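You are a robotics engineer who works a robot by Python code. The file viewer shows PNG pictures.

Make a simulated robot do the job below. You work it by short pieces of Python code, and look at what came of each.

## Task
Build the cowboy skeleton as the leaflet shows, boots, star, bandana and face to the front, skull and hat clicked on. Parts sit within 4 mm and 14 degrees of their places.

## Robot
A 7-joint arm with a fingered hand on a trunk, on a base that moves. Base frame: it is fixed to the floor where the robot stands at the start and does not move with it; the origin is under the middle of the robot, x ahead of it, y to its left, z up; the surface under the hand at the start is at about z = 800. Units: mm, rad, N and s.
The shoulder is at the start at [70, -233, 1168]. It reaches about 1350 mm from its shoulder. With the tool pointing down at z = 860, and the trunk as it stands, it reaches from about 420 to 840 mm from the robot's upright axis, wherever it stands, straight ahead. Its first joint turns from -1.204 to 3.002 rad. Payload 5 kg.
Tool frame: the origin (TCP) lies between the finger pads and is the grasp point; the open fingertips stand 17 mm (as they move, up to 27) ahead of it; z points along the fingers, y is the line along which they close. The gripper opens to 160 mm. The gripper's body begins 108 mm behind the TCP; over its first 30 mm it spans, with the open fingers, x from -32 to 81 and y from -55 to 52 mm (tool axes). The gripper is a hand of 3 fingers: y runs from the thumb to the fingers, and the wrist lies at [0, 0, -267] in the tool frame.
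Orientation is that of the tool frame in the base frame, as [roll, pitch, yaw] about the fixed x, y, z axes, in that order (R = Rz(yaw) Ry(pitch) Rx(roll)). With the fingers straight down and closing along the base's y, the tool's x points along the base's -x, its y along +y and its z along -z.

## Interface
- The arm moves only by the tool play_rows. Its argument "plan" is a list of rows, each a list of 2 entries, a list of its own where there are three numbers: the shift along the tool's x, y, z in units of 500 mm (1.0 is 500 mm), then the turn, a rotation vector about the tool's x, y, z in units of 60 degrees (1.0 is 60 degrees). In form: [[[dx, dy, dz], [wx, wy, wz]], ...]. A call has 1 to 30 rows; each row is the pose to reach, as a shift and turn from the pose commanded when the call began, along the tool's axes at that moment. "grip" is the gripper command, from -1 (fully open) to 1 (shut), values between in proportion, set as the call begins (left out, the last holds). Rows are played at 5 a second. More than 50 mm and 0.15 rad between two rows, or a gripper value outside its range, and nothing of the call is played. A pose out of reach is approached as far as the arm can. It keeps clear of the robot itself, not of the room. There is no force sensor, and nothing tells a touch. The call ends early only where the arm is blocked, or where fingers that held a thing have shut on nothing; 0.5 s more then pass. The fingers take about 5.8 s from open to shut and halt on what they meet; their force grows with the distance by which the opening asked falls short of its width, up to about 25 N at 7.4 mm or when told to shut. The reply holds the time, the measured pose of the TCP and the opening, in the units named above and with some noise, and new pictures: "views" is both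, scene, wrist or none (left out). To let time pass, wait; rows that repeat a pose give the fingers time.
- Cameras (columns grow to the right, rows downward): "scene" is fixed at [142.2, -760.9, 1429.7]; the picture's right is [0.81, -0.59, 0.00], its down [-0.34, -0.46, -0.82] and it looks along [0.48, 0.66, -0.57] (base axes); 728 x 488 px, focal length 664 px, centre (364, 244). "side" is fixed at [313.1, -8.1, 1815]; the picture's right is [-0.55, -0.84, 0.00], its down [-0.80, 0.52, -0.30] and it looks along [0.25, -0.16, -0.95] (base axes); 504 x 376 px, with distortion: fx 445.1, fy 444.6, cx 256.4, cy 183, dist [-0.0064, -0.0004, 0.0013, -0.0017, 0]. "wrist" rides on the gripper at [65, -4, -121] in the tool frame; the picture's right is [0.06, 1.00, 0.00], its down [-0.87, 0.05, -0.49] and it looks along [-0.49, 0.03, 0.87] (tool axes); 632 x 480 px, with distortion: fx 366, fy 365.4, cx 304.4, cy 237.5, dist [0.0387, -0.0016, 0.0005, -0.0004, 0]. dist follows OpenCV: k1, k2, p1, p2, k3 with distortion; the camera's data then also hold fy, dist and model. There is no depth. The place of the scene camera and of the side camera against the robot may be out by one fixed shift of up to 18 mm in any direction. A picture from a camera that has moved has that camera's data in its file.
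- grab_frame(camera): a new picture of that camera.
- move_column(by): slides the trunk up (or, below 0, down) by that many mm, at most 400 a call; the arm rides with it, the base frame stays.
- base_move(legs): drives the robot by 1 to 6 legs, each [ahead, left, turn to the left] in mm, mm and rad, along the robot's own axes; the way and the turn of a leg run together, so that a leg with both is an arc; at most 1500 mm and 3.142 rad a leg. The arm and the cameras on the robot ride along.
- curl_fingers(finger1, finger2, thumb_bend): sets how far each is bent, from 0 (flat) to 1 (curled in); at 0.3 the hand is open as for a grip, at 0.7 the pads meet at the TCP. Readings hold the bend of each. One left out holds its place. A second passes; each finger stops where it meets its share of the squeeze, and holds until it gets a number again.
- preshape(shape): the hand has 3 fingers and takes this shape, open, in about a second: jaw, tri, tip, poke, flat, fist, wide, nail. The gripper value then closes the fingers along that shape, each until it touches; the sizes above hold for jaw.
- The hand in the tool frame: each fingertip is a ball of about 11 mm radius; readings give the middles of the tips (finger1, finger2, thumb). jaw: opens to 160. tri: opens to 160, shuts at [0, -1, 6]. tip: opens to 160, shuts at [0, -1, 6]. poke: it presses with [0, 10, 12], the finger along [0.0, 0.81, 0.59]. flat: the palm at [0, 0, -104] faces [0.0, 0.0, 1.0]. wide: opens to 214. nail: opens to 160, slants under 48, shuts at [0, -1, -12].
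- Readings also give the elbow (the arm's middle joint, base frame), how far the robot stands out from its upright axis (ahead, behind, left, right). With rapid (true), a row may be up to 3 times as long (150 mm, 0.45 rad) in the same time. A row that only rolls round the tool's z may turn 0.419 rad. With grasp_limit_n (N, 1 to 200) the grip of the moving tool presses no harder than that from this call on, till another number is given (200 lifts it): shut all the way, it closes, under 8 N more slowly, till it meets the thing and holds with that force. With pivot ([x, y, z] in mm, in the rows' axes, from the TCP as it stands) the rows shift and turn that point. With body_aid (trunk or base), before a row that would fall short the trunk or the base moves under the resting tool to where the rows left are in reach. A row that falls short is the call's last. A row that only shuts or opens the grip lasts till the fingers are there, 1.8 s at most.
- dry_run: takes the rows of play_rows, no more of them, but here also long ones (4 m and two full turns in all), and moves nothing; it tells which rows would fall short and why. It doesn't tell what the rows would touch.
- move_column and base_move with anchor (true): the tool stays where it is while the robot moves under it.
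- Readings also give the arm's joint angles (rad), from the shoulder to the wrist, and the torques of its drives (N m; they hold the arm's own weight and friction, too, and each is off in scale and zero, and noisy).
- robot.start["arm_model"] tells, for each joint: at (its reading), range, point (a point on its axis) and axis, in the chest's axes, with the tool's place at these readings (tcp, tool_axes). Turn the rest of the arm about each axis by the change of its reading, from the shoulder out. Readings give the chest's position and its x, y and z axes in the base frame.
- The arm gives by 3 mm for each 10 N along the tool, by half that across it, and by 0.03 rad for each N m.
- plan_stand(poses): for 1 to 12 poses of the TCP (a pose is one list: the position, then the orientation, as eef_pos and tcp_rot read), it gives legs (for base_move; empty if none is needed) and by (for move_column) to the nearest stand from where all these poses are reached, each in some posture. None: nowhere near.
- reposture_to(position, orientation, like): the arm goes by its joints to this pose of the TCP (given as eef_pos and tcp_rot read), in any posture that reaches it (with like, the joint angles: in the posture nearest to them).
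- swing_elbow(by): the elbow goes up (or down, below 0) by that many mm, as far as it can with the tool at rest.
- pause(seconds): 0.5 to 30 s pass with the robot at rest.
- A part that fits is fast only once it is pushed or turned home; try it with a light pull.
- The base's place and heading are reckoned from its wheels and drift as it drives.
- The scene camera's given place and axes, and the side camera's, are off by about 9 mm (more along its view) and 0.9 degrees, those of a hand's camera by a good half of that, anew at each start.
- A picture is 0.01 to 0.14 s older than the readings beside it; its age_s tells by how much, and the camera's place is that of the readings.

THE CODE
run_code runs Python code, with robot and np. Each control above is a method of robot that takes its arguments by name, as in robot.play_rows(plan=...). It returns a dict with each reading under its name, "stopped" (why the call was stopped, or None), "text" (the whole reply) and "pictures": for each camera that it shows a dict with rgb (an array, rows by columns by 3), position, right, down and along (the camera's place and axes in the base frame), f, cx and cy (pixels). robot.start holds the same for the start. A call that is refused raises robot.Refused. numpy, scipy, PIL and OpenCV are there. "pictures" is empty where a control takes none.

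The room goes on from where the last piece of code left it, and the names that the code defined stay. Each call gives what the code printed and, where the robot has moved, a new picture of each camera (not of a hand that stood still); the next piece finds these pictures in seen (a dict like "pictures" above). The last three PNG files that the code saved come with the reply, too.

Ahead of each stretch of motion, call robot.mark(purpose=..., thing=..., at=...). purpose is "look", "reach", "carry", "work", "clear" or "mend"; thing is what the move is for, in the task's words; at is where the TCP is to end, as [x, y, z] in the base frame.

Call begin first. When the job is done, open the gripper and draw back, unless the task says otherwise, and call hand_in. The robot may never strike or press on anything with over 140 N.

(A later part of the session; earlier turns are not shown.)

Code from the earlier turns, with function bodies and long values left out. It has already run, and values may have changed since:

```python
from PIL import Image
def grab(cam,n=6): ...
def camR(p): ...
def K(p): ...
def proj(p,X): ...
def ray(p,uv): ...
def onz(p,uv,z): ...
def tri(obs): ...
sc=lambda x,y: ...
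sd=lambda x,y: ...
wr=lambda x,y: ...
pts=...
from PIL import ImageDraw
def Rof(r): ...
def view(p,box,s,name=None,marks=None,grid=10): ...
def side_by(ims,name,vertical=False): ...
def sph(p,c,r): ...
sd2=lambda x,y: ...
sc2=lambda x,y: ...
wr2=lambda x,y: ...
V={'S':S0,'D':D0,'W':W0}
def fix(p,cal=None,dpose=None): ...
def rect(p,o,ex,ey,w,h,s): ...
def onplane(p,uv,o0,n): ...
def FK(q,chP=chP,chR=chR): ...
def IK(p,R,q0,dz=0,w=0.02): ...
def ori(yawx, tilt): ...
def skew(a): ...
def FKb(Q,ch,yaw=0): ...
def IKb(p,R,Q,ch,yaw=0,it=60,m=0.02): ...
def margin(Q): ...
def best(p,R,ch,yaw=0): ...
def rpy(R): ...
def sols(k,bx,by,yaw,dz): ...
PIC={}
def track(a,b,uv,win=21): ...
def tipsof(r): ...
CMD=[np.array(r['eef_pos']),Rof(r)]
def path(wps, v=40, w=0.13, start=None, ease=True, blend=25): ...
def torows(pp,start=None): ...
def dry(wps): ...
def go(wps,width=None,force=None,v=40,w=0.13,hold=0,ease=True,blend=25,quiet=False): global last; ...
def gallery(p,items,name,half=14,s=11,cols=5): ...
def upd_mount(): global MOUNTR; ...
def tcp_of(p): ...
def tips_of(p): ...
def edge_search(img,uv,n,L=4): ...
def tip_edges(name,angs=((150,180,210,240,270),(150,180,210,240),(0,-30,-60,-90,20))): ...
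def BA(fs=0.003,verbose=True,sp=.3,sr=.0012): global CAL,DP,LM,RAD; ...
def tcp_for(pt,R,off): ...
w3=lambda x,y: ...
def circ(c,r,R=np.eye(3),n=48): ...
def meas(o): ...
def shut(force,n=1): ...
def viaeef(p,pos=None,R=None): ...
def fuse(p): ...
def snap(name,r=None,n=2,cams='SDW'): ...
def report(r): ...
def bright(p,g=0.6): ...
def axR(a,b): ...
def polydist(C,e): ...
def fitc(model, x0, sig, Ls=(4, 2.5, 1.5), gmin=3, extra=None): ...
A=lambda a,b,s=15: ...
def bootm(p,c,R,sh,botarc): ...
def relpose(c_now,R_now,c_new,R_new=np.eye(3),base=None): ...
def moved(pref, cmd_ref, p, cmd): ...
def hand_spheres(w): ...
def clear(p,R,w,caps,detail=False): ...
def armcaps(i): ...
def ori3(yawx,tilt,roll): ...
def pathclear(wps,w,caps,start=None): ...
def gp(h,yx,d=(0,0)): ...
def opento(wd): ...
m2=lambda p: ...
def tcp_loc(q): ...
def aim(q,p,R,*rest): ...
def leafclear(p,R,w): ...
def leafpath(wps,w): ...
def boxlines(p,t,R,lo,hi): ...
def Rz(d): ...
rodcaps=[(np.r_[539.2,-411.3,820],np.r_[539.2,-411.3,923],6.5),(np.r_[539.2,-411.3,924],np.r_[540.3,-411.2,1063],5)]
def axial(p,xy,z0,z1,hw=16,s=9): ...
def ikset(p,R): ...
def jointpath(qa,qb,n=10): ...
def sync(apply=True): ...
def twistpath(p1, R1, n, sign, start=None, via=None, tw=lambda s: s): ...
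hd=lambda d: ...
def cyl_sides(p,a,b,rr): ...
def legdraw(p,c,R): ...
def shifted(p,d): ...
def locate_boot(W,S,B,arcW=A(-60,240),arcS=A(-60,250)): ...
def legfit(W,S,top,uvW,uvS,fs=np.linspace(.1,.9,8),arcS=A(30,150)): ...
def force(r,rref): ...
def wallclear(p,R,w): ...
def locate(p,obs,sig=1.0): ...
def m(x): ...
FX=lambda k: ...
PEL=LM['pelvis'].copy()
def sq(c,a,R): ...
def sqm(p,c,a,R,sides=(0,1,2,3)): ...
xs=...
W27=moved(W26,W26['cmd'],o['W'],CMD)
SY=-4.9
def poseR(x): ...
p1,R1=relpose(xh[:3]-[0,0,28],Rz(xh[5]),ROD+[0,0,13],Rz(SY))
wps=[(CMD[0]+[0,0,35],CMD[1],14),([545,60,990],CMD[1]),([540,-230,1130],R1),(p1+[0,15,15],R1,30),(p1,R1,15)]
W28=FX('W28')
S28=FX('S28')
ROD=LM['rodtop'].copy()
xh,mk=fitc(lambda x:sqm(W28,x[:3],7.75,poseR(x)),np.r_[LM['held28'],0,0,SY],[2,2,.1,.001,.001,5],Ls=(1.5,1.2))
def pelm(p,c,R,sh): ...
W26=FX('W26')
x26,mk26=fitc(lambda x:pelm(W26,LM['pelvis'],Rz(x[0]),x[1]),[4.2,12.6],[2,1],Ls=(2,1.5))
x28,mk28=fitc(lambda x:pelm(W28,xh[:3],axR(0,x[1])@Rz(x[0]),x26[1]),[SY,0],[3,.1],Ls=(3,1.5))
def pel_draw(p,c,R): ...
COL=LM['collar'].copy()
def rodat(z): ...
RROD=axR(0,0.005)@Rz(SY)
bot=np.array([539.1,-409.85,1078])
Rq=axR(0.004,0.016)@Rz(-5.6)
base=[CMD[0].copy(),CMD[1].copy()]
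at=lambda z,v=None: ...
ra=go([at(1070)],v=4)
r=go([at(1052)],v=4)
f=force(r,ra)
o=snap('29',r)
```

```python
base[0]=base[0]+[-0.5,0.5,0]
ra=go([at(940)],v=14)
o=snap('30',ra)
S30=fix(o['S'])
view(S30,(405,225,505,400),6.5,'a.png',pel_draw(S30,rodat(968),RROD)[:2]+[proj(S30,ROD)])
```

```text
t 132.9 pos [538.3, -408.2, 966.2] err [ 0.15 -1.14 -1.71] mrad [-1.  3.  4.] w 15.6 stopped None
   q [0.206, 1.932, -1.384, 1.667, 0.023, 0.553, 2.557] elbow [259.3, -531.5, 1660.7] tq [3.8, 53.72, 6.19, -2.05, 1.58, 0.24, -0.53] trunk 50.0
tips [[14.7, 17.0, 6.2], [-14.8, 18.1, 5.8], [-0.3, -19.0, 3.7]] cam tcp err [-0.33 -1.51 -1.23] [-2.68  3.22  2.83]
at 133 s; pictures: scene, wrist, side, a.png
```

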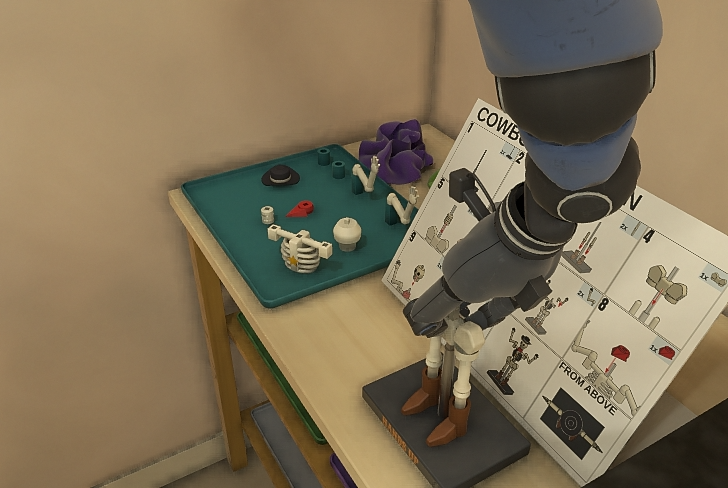

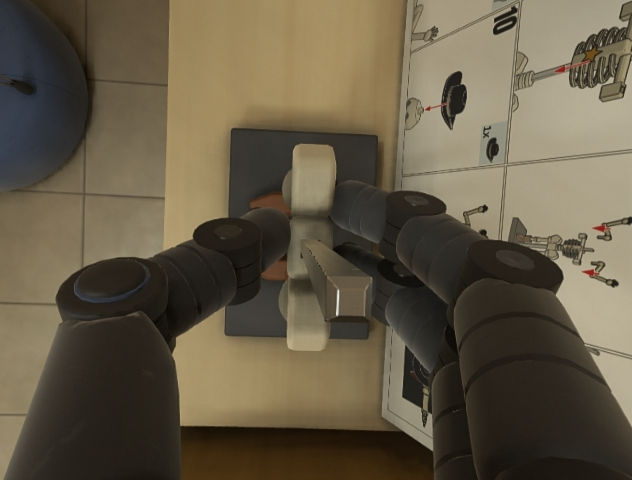

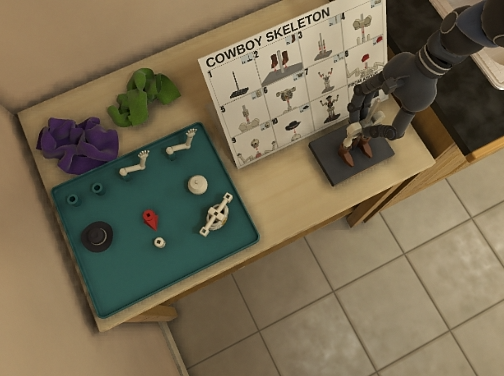

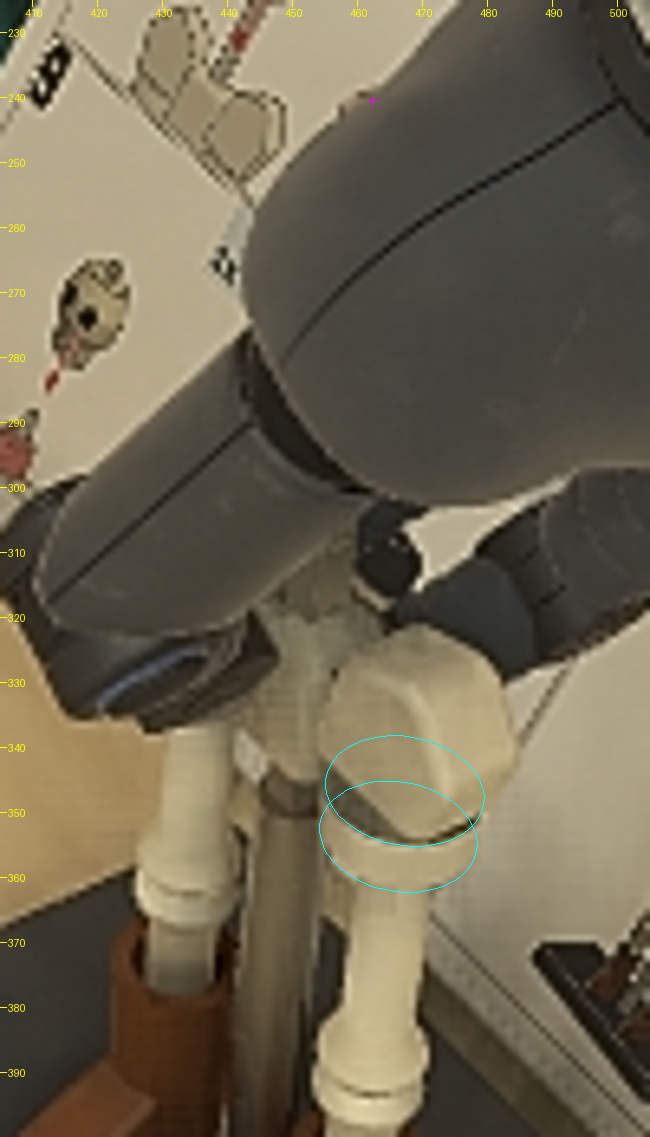

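```python
r=go([at(925.3)],v=4);print('force',force(r,ra))
o=snap('31',r)
S31=fix(o['S'])
xs,mk=fitc(lambda x:[(S31,circ(rodat(x[0])+RROD@[0,-26,0],12.5),A(30,140,10))],[926.5],[3],Ls=(2,1.5))
view(S31,(405,300,505,400),9,'a.png',mk(S31))
```

```text
t 134.4 pos [538.4, -408.3, 955.0] err [ 0.34 -1.25  1.79] mrad [-3.  1.  5.] w 14.6 stopped None
   q [0.206, 1.911, -1.388, 1.653, 0.024, 0.546, 2.552] elbow [265.4, -533.4, 1650.1] tq [4.26, 52.01, 5.76, -2.19, 1.39, 0.21, -0.47] trunk 50.0
force [ 0.01 -0.27  1.78]
tips [[14.7, 17.0, 6.2], [-14.8, 18.1, 5.8], [-0.3, -18.2, 4.7]] cam tcp err [ 0.82 -0.89 -0.22] [-3.26  2.79  3.63]
fit [927.387] 
 sd [0.214] n 12 rms px 0.79
at 134 s; pictures: scene, wrist, side, a.png
```

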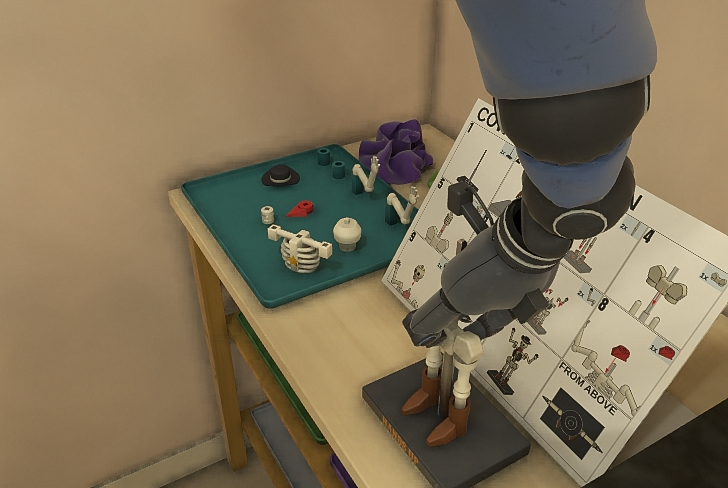

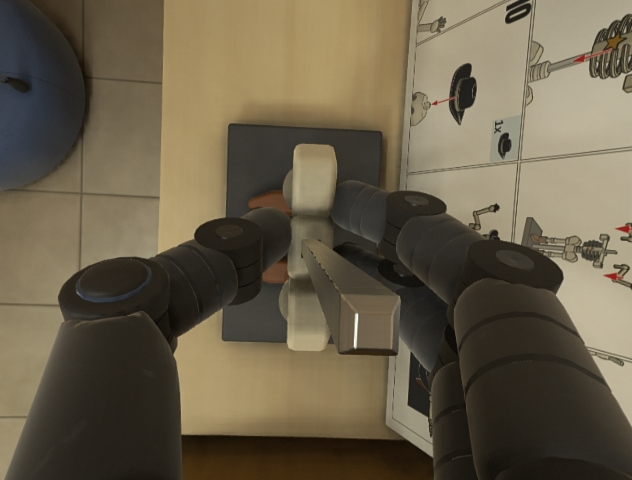

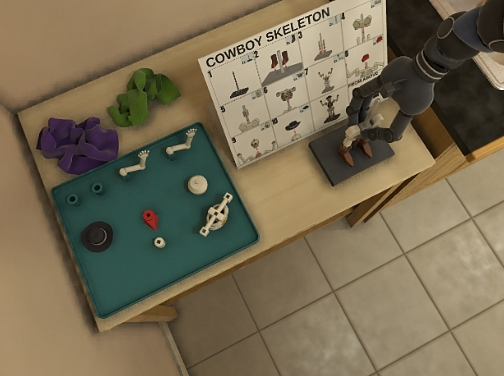

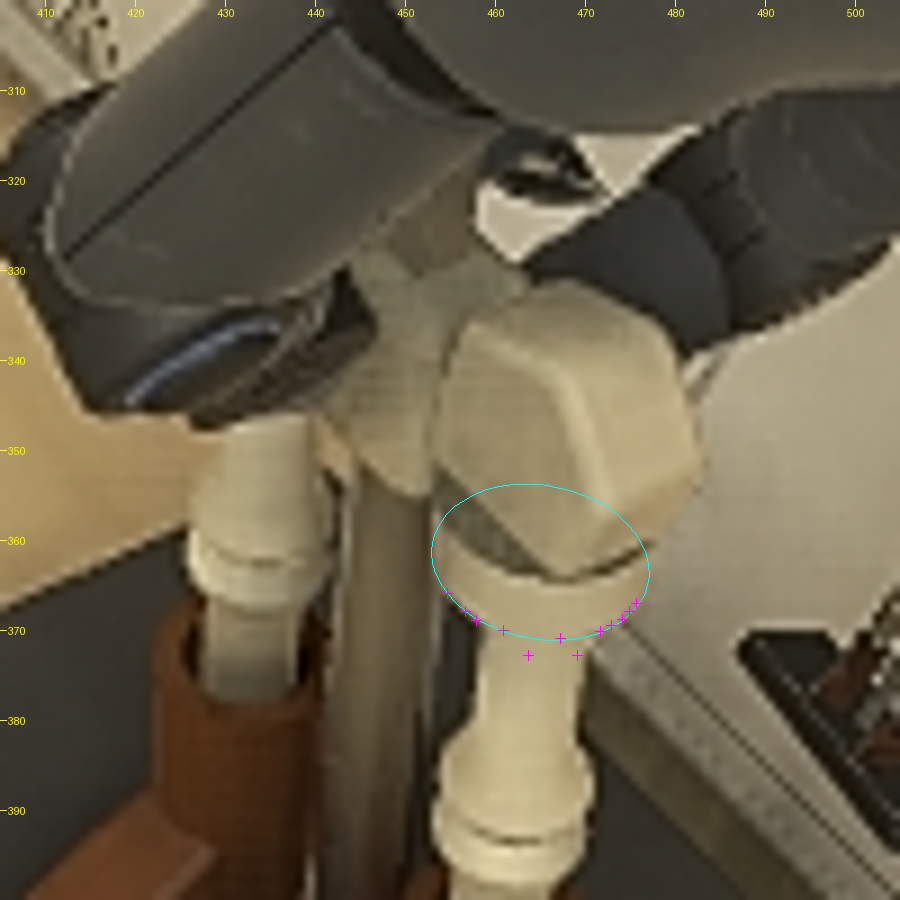

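```python
SP=LM['spine'].copy();Rg=ori(137.6,2);pg=tcp_for(SP-[0,0,8],Rg,[0,3.5,5])
w1=[(CMD[0]+[0,-4,40],CMD[1],18),(CMD[0]+[0,-4,150],CMD[1],40)]
w2=[([545,-300,1110],ori(100,20)),(pg+[-5,-40,110],Rg),(pg+[0,0,45],Rg,25)]
print(pathclear([a[:2] for a in w1+w2],34,rodcaps));Rp=ori(90,2)
dry(w1+w2+[(pg,Rg),(pg+[0,0,80],Rg),([540,-250,1120],Rp),([540,-411,1110],Rp),([540,-411,978],Rp)])
```

```text
(11.1, 1, array([-15.  ,  27.46,   5.9 ,  10.7 ]), array([ 538.06, -407.45,  957.18]))
every row is in reach
fingertips at the last pose, as now bent (base frame): [[558.0, -396.0, 972.0], [559.0, -426.0, 971.0], [523.0, -411.0, 973.0]]
at 134 s; pictures: scene, wrist, side
```

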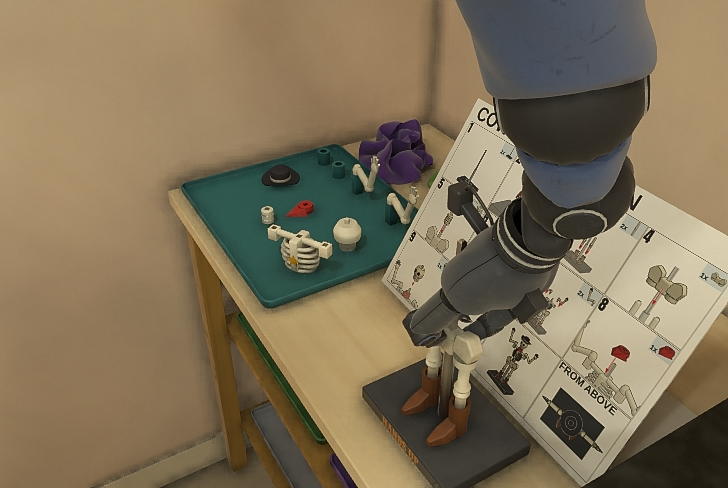

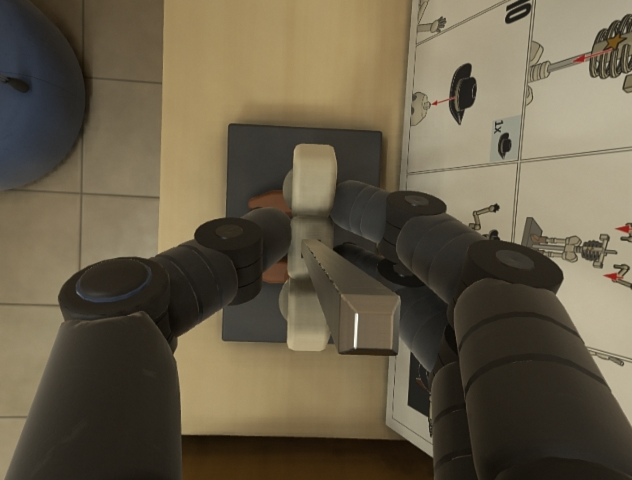

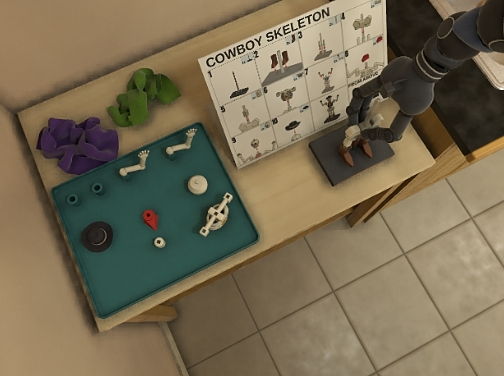

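```python
robot.mark(purpose='clear',thing='pelvis',at=w1[-1][0].tolist())
r=opento(34)
r=go(w1)
robot.mark(purpose='reach',thing='spine',at=pg.tolist())
r=go(w2,v=46)
o=snap('32',r)
W32=fix(o['W']);S32=fix(o['S'])
xs,mks=fitc(lambda x:sqm(W32,np.r_[x[:2],SP[2]],7.7,Rz(x[2]))+[(W32,circ(np.r_[x[:2],SP[2]-2],x[3]),A(-20,200)),(W32,circ(np.r_[x[:2],SP[2]-x[4]],x[3]),A(200,340))],np.r_[SP[:2],42.7,10.7,24],[2,2,3,1,2],Ls=(4,2,1.5))
side_by([view(W32,(270,130,350,220),10,None,mks(W32)),view(S32,(395,230,500,455),4.5,None)],'a.png')
```

```text
t 135.6 pos [539.6, -406.9, 952.6] err [ 1.54  0.15 -0.61] mrad [-3.  1.  5.] w 33.4 stopped None
   q [0.204, 1.909, -1.389, 1.653, 0.024, 0.546, 2.552] elbow [265.4, -533.4, 1650.1] tq [4.57, 53.67, 7.17, -2.84, 1.71, 0.21, -0.47] trunk 50.0
t 137.5 pos [541.0, -412.8, 1105.0] err [ 2.94 -1.75  1.79] mrad [-5.  1.  2.] w 33.6 stopped None
   q [0.222, 2.14, -1.333, 1.763, -0.005, 0.66, 2.613] elbow [210.4, -517.9, 1764.7] tq [3.45, 50.66, 7.59, -4.6, 1.7, 0.13, -0.56] trunk 50.0
t 145.0 pos [585.0, 81.7, 871.6] err [0.2  0.21 0.12] mrad [-0.  3. -3.] w 33.6 stopped None
   q [1.157, 1.1, -1.536, 1.555, -1.218, -0.148, 1.915] elbow [430.4, -295.2, 1384.1] tq [38.92, 17.18, 16.69, 4.46, 0.38, -0.23, -0.47] trunk 50.0
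tips [[14.7, 28.2, 6.9], [-15.5, 27.3, 6.3], [0.1, -29.0, 5.6]] cam tcp err [-0.53 -0.24  0.35] [-0.7   3.99 -1.61]
fit [586.905, 84.259, 42.567, 10.424, 19.756] 
 sd [0.05, 0.047, 1.283, 0.058, 0.716] n 49 rms px 0.38
at 145 s; pictures: scene, wrist, side, a.png
```

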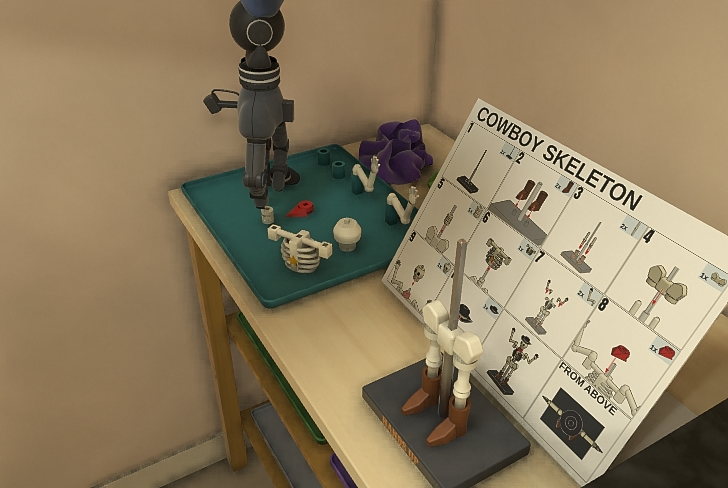

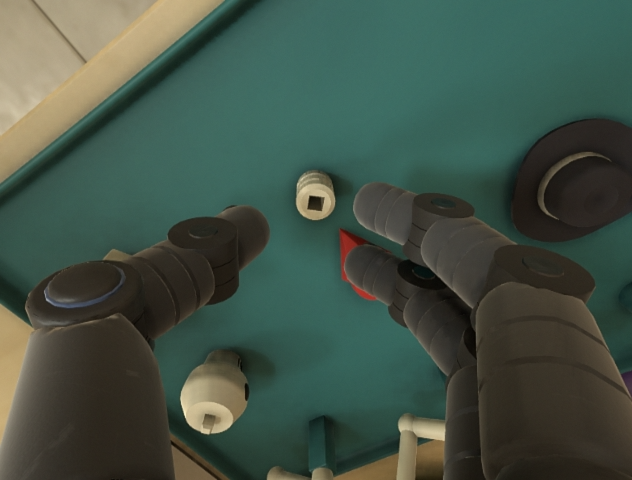

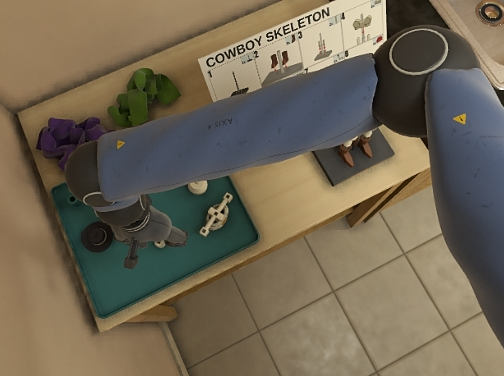

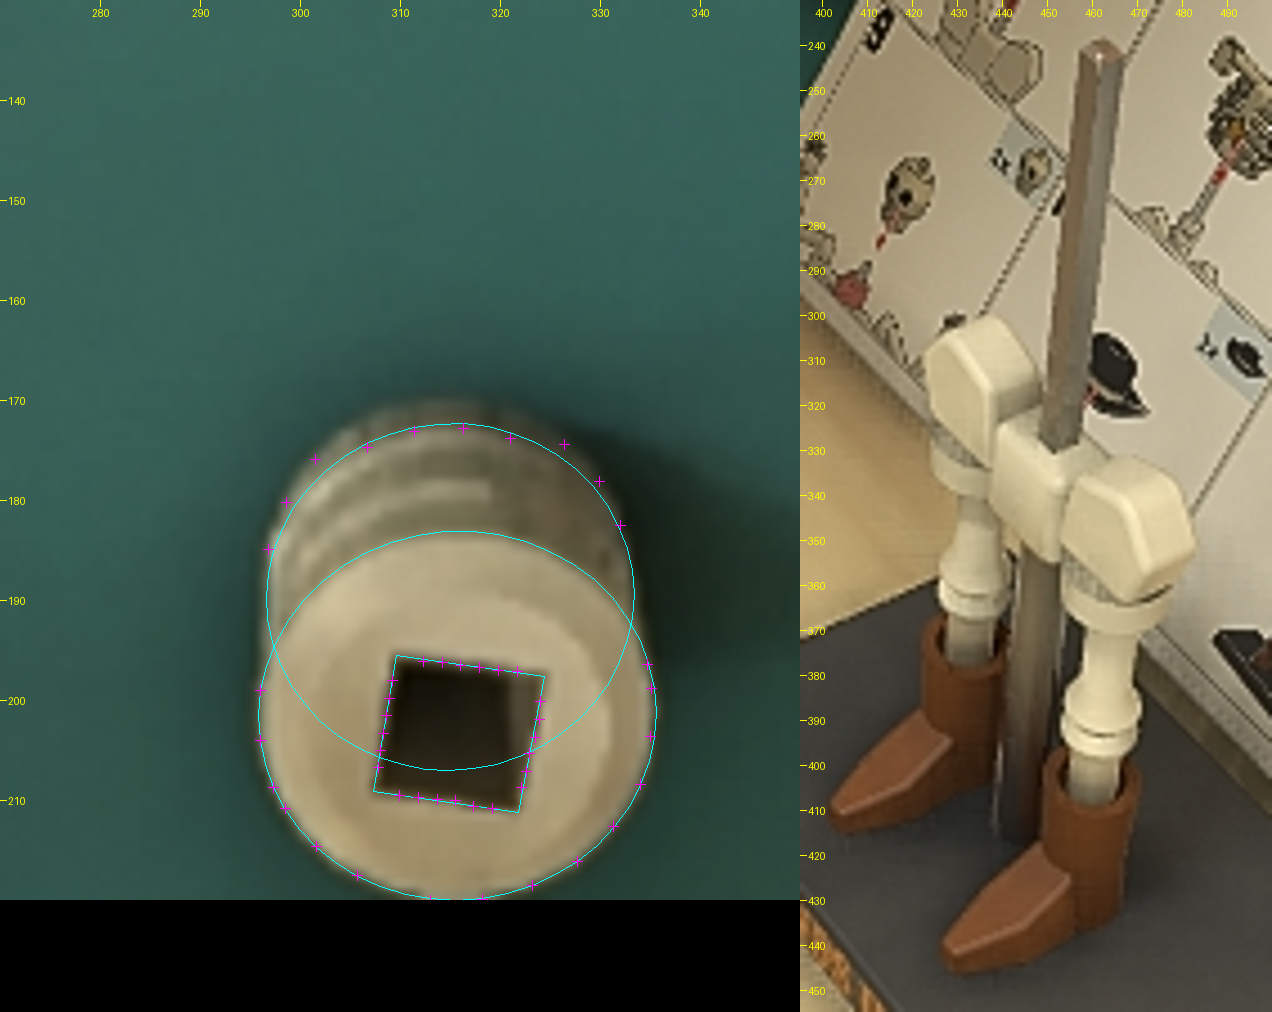

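```python
pg=tcp_for(np.r_[xs[:2],SP[2]-7.5],Rg,[0,3.5,5])
r=go([aim(W32,pg,Rg)],v=13,width=28)
r=shut(10)
o=snap('33',r)
W33=moved(W32,W32['cmd'],o['W'],CMD)
def spm(p,x): 
    R=poseR(x);c=x[:3]
    return sqm(p,c,7.7,R)+[(p,circ(c-R[:,2]*2,10.42,R),A(20,160)),(p,circ(c-R[:,2]*24,10.42,R),A(225,285,10))]
xh,mk=fitc(lambda x:spm(W33,x),np.r_[xs[:2],SP[2],0,0,42.6],[2,2,1,.1,.1,8],Ls=(5,2.5,1.5))
view(W33,(270,195,360,285),10,'a.png',mk(W33))
```

```text
t 146.5 pos [585.9, 82.1, 826.9] err [1.06 0.53 0.15] mrad [ 0.  6. -6.] w 26.7 stopped None
   q [1.112, 1.066, -1.56, 1.494, -1.145, -0.157, 1.88] elbow [431.9, -282.7, 1366.1] tq [39.65, 18.44, 16.03, 5.52, 0.42, -0.33, -0.48] trunk 50.0
t 148.0 pos [585.7, 82.0, 827.2] err [0.86 0.43 0.45] mrad [ 0.  6. -6.] w 8.9 stopped None
   q [1.112, 1.068, -1.56, 1.496, -1.145, -0.157, 1.881] elbow [435.5, -280.9, 1367.9] tq [38.96, 18.33, 16.05, 4.76, 0.47, -0.22, -0.51] trunk 50.0
tips [[16.1, 17.4, 5.7], [-14.6, 10.9, 4.8], [0.7, -14.0, 4.1]] cam tcp err [ 0.5  -1.02  0.03] [ 0.68  5.23 -7.32]
fit [586.761, 85.12, 830.878, -0.047, 0.036, 49.519] 
 sd [0.239, 0.165, 0.483, 0.008, 0.006, 1.236] n 41 rms px 0.34
at 148 s; pictures: scene, wrist, side, a.png
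```

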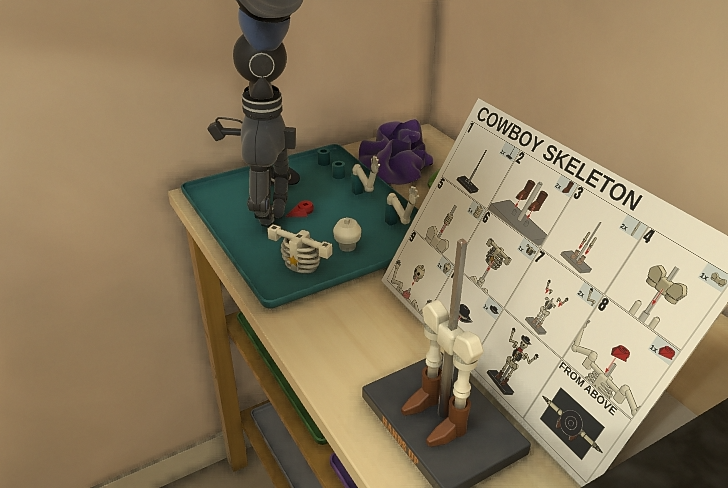

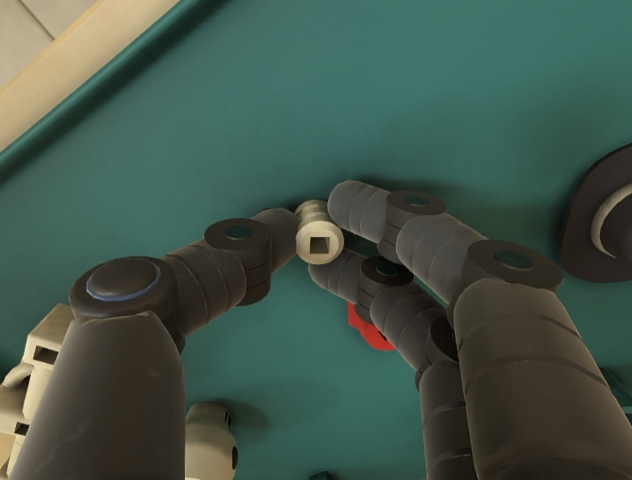

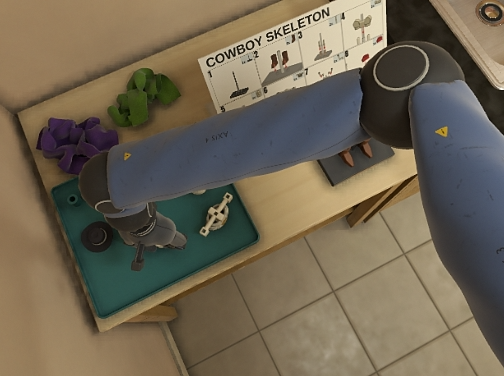

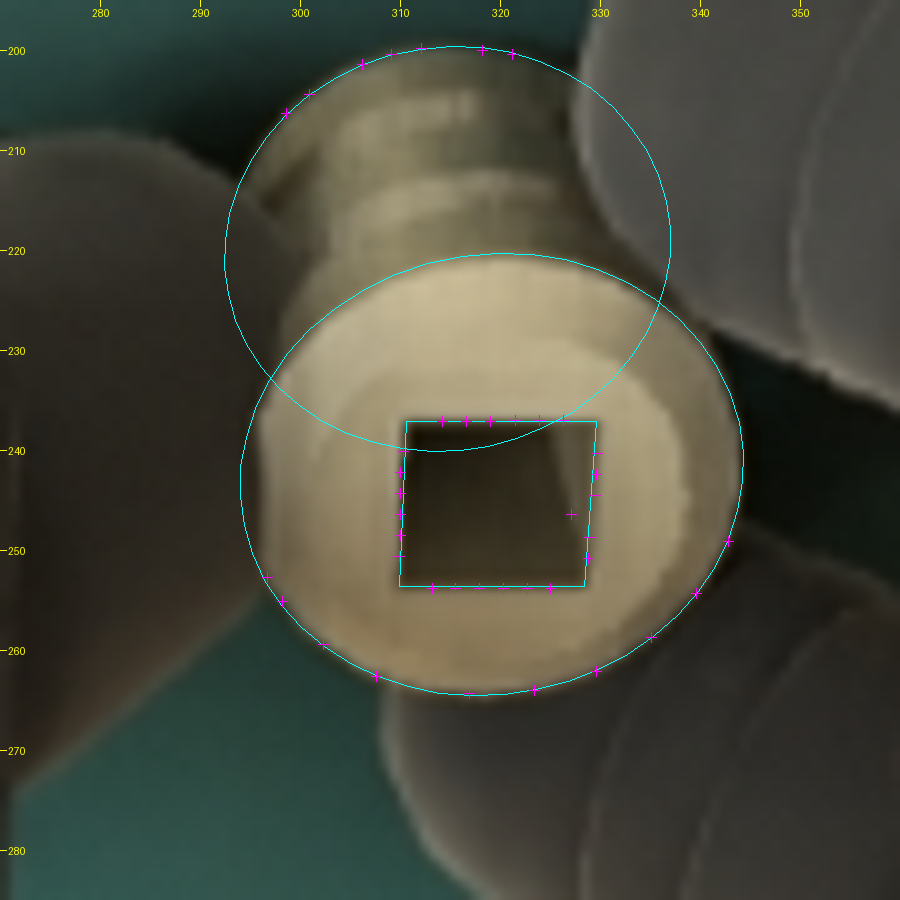

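```python
Rq=poseR(xh);p1,R1=relpose(xh[:3]-Rq[:,2]*26,Rq,ROD+[0,0,24],RROD)
wps=[(CMD[0]+[0,0,35],CMD[1],12),([570,0,980],CMD[1]),([540,-250,1135],R1),(p1+[0,15,12],R1,30),(p1,R1,15)]
print(pathclear([a[:2] for a in wps],15,rodcaps));dry(wps+[(p1-[0,0,137],R1)])
robot.mark(purpose='carry',thing='spine',at=(p1-[0,0,135]).tolist())
r=go(wps,v=44)
o=snap('34',r)
W34=fix(o['W']);S34=fix(o['S'])
xh,mk=fitc(lambda x:spm(W34,x),np.r_[ROD+[0,0,50],0,0,SY],[2,2,2,.1,.1,8],Ls=(5,2.5,1.5))
Rq=poseR(xh)
side_by([view(W34,(275,170,360,280),9,None,mk(W34)+[proj(W34,sq(ROD,3.7,RROD))],grid=5),view(S34,(435,175,500,260),12,None,[proj(S34,ROD),proj(S34,sq(xh[:3],7.7,Rq)),proj(S34,circ(xh[:3]-Rq[:,2]*24,10.42,Rq))])],'a.png')
```

```text
(32.2, 1, array([  0.  , -19.01,   4.2 ,  12.1 ]), array([ 536.54, -411.62, 1112.15]))
every row is in reach
fingertips at the last pose, as now bent (base frame): [[556.0, -399.0, 971.0], [547.0, -428.0, 970.0], [524.0, -410.0, 970.0]]
t 153.5 pos [537.4, -411.7, 1114.1] err [ 0.86 -0.08  1.95] mrad [-4.  3.  1.] w 8.3 stopped None
   q [0.99, 1.99, -1.316, 1.869, -1.169, 0.11, 2.379] elbow [156.7, -613.8, 1612.1] tq [0.27, 29.16, 16.48, -0.03, 0.57, -0.34, -0.47] trunk 50.0
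tips [[16.1, 17.4, 5.7], [-14.8, 11.6, 6.4], [0.7, -14.0, 4.1]] cam tcp err [-0.14 -0.53  1.62] [-3.3   3.19 -0.1 ]
fit [541.145, -411.662, 1117.853, 0.002, -0.001, -3.263] 
 sd [0.055, 0.279, 0.463, 0.005, 0.009, 1.097] n 41 rms px 0.13
at 154 s; pictures: scene, wrist, side, a.png
```

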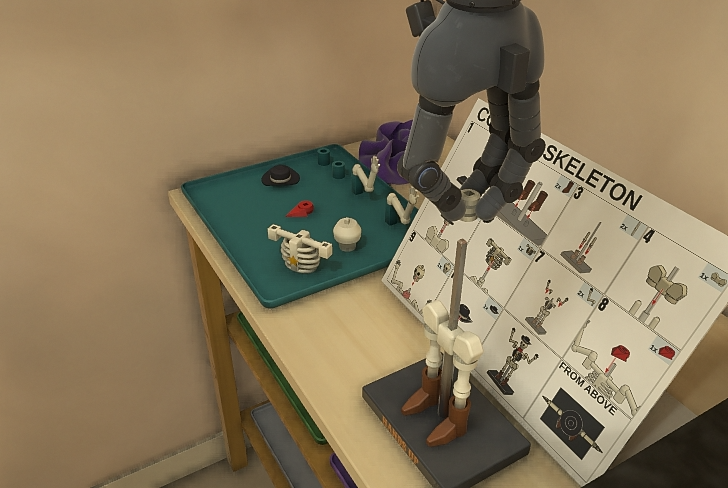

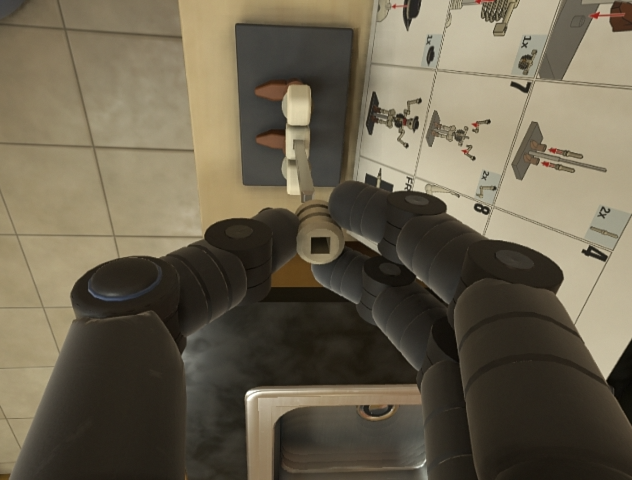

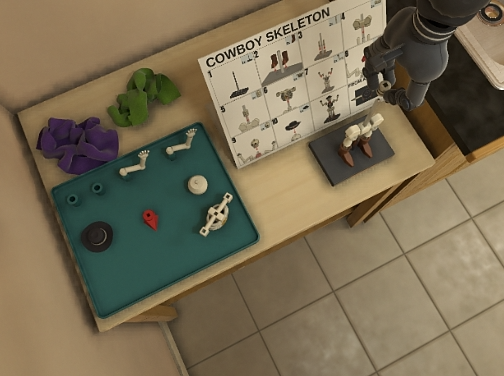

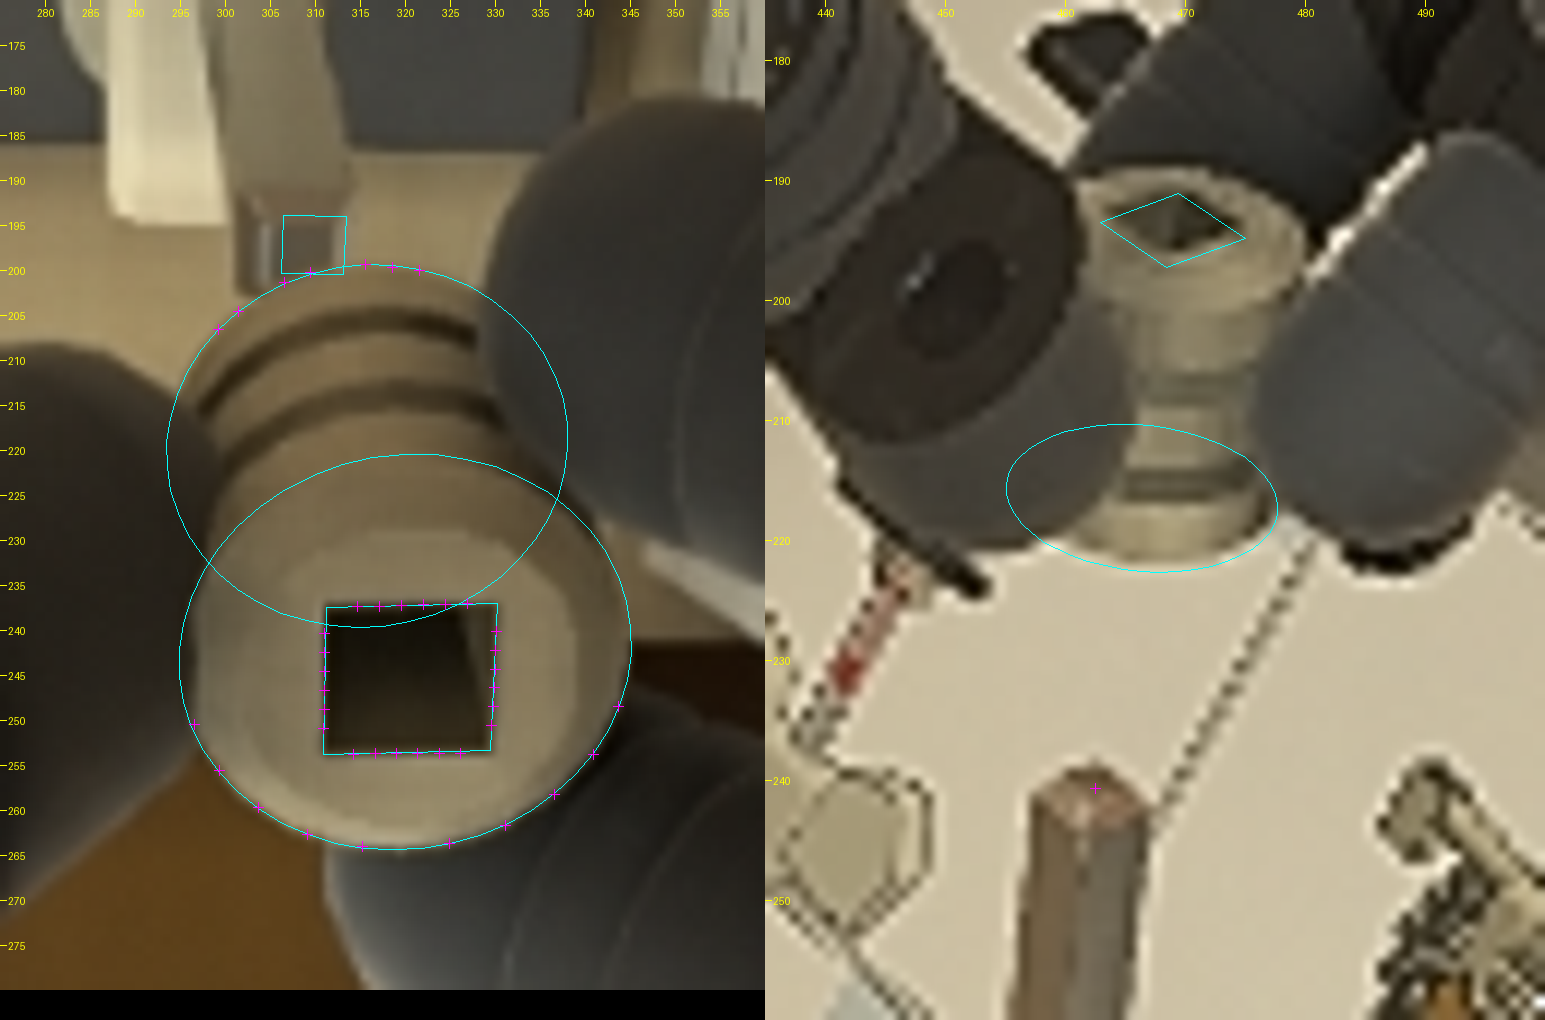

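```python
def heldfit(W,model,x0,refs,sobs,sig=[2,2,2,.1,.1,8],Ls=(3,1.5)):
    # x[:6] pose of the held part, x[6:9] correction of the wrist camera's place
    def ex(x):
        R=poseR(x);q=shifted(W,x[6:9])
        return np.concatenate([(proj(q,X)-np.array(uv))/.3 for X,uv in refs]+[(proj(q if p is W else p,x[:3]+R@np.array(off,float))-np.array(uv))/.35 for p,off,uv in sobs])
    x,mk=fitc(lambda x:model(shifted(W,x[6:9]),x),np.r_[x0,0,0,0],list(sig)+[1,1,1],Ls=Ls,extra=ex);print(' extra',ex(x)*.33)
    return x,shifted(W,x[6:9])
xh,W34=heldfit(W34,spm,xh[:6],[(ROD,(308.6,198.0))],[(S34,[0,0,0],(469.3,193.7))])
Rq=poseR(xh);bot=xh[:3]-Rq[:,2]*26;base=[CMD[0].copy(),CMD[1].copy()];print(bot)
ra=go([at(1076),at(1069.5)],v=7)
r=go([at(1050)],v=4);f=force(r,ra);print('force',f)
o=snap('35',r);S35=fix(o['S'])
side_by([view(bright(o['W']),(275,170,360,280),7,None,grid=5),view(S35,(435,195,500,280),9,None,[proj(S35,sq(rodat(1076),7.7,RROD))])],'a.png')
```

```text
fit [541.825, -411.277, 1117.906, 0.001, -0.001, -3.3, 0.679, 0.383, 0.052] 
 sd [0.155, 0.192, 0.302, 0.005, 0.009, 1.099, 0.152, 0.248, 0.502] n 41 rms px 0.13
 extra [ 0.   -0.04 -0.07  0.04]
[ 541.86 -411.24 1091.91]
t 155.1 pos [534.7, -412.7, 1089.7] err [-0.3  -1.39 -0.08] mrad [-1. -1.  2.] w 8.3 stopped None
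   q [0.984, 1.976, -1.358, 1.864, -1.126, 0.093, 2.407] elbow [161.0, -616.3, 1608.0] tq [0.58, 29.54, 15.77, 0.35, 0.72, -0.25, -0.53] trunk 50.0
t 156.8 pos [535.3, -410.8, 1070.7] err [0.42 0.51 0.42] mrad [-1. -1.  2.] w 8.4 stopped None
   q [1.004, 1.96, -1.405, 1.857, -1.101, 0.073, 2.405] elbow [168.2, -615.1, 1602.5] tq [0.09, 27.64, 16.2, 0.73, 0.94, -0.18, -0.54] trunk 50.0
force [-0.39 -0.79  1.11]
tips [[16.1, 17.4, 5.7], [-14.8, 11.6, 6.4], [0.7, -14.0, 4.1]] cam tcp err [-0.99 -0.72  0.6 ] [-2.04 -0.39  0.43]
at 157 s; pictures: scene, wrist, side, a.png
```

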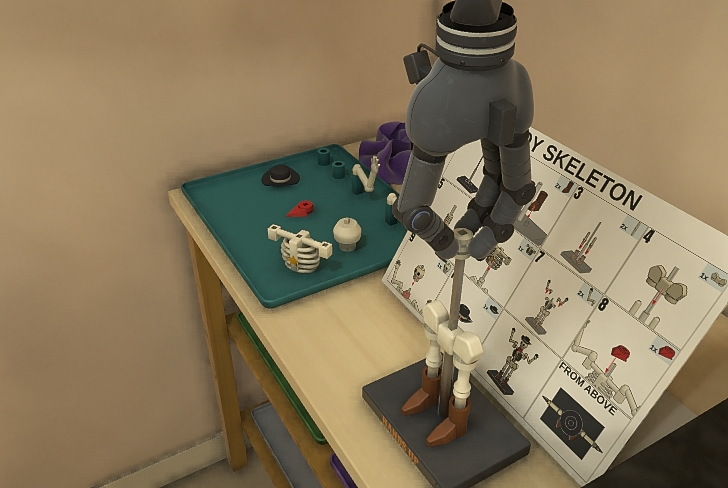

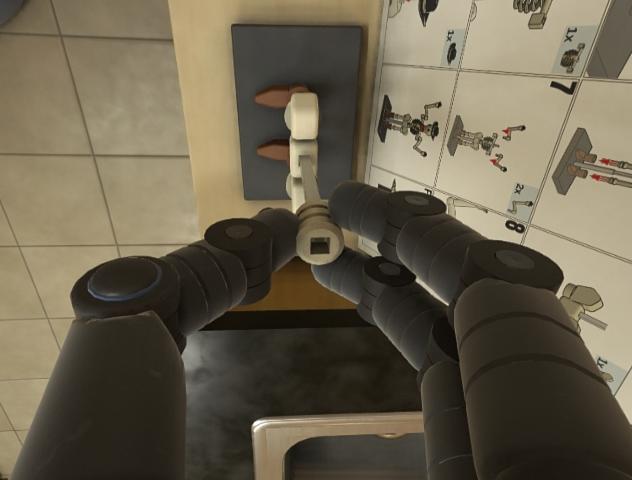

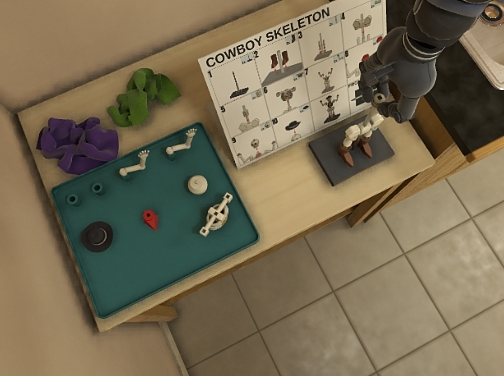

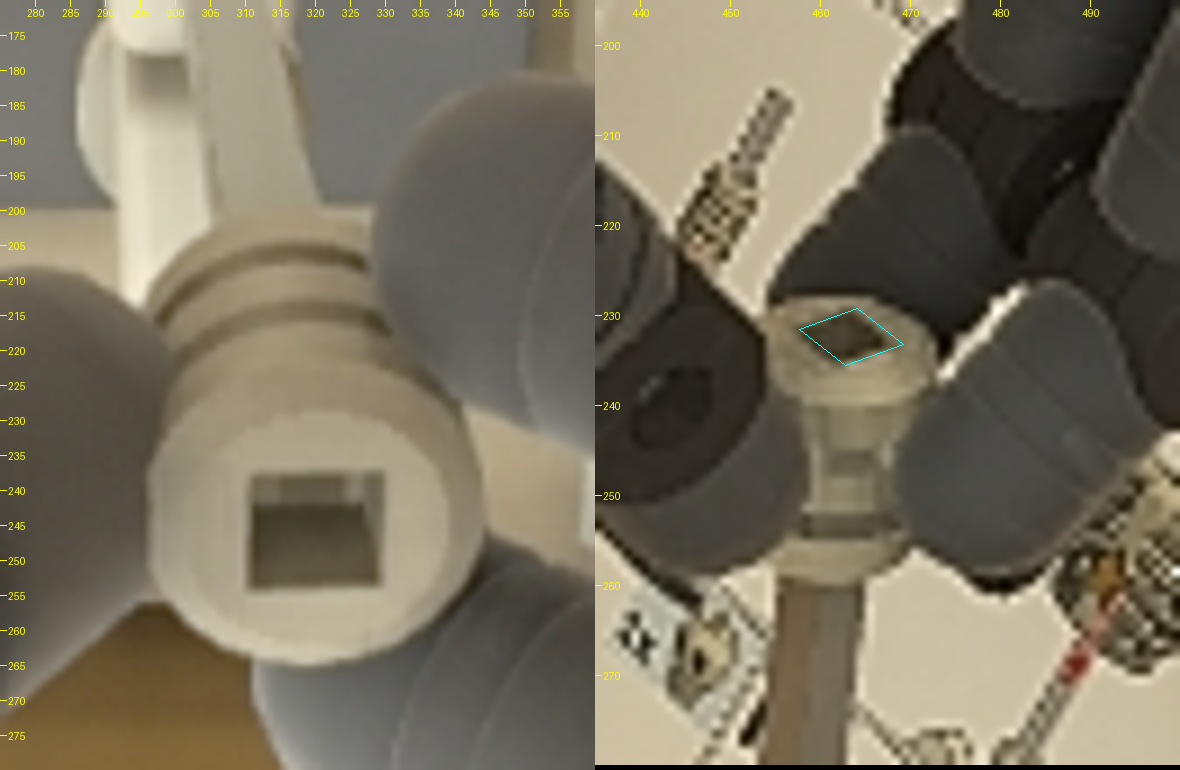

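```python
r=go([at(964,15),at(954.3,4)])
o=snap('36',r);S36=fix(o['S'])
view(S36,(410,230,500,360),8,'a.png',[proj(S36,circ(rodat(979.3),10.42)),proj(S36,circ(rodat(957.3),10.42))])
W2=FX('W2');W13=FX('W13');W23=FX('W23')
RC=LM['ribC'];RY=np.degrees(np.arctan2(*(LM['ribL']-LM['ribR'])[1::-1]))-90;print(LM['ribL'],RC,LM['ribR'],RY,np.linalg.norm(LM['ribL']-LM['ribR']))
def topview(p,c,yaw,hx,hy,s=8):
    R=Rz(yaw);im=Image.fromarray(rect(p,np.array(c)+R@[hx,hy,0],R@[0,-1,0],R@[-1,0,0],2*hy,2*hx,s));dr=ImageDraw.Draw(im)
    for v in range(-(hy//10)*10,hy,10): dr.line([((hy-v)*s,0),((hy-v)*s,8)],fill='yellow');dr.text(((hy-v)*s-5,10),str(v),fill='yellow')
    for v in range(-(hx//10)*10,hx,10): dr.line([(0,(hx-v)*s),(8,(hx-v)*s)],fill='yellow');dr.text((10,(hx-v)*s-5),str(v),fill='yellow')
    return im
side_by([topview(W2,RC,RY,32,62),view(fix(PIC['S25']),(262,220,338,278),8,None)],'b.png',True)
```

```text
t 159.5 pos [535.6, -411.3, 979.1] err [ 1.31 -0.02  4.52] mrad [-8. -7.  3.] w 10.3 stopped None
   q [0.956, 1.881, -1.548, 1.801, -0.916, 0.019, 2.403] elbow [201.2, -597.5, 1577.0] tq [-2.49, 26.66, 8.43, 1.96, -0.35, -0.07, -0.43] trunk 50.0
tips [[15.1, 16.7, 5.9], [-14.8, 11.4, 3.6], [0.7, -14.0, 4.1]] cam tcp err [ 0.98 -0.99  4.19] [-6.58 -6.93  1.85]
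[547.46 -12.32 859.96] [566.59 -54.03 859.86] [585.8  -95.95 860.23] 24.635139831157858 91.99520101422301
at 159 s; pictures: scene, wrist, side, a.png, b.png
```

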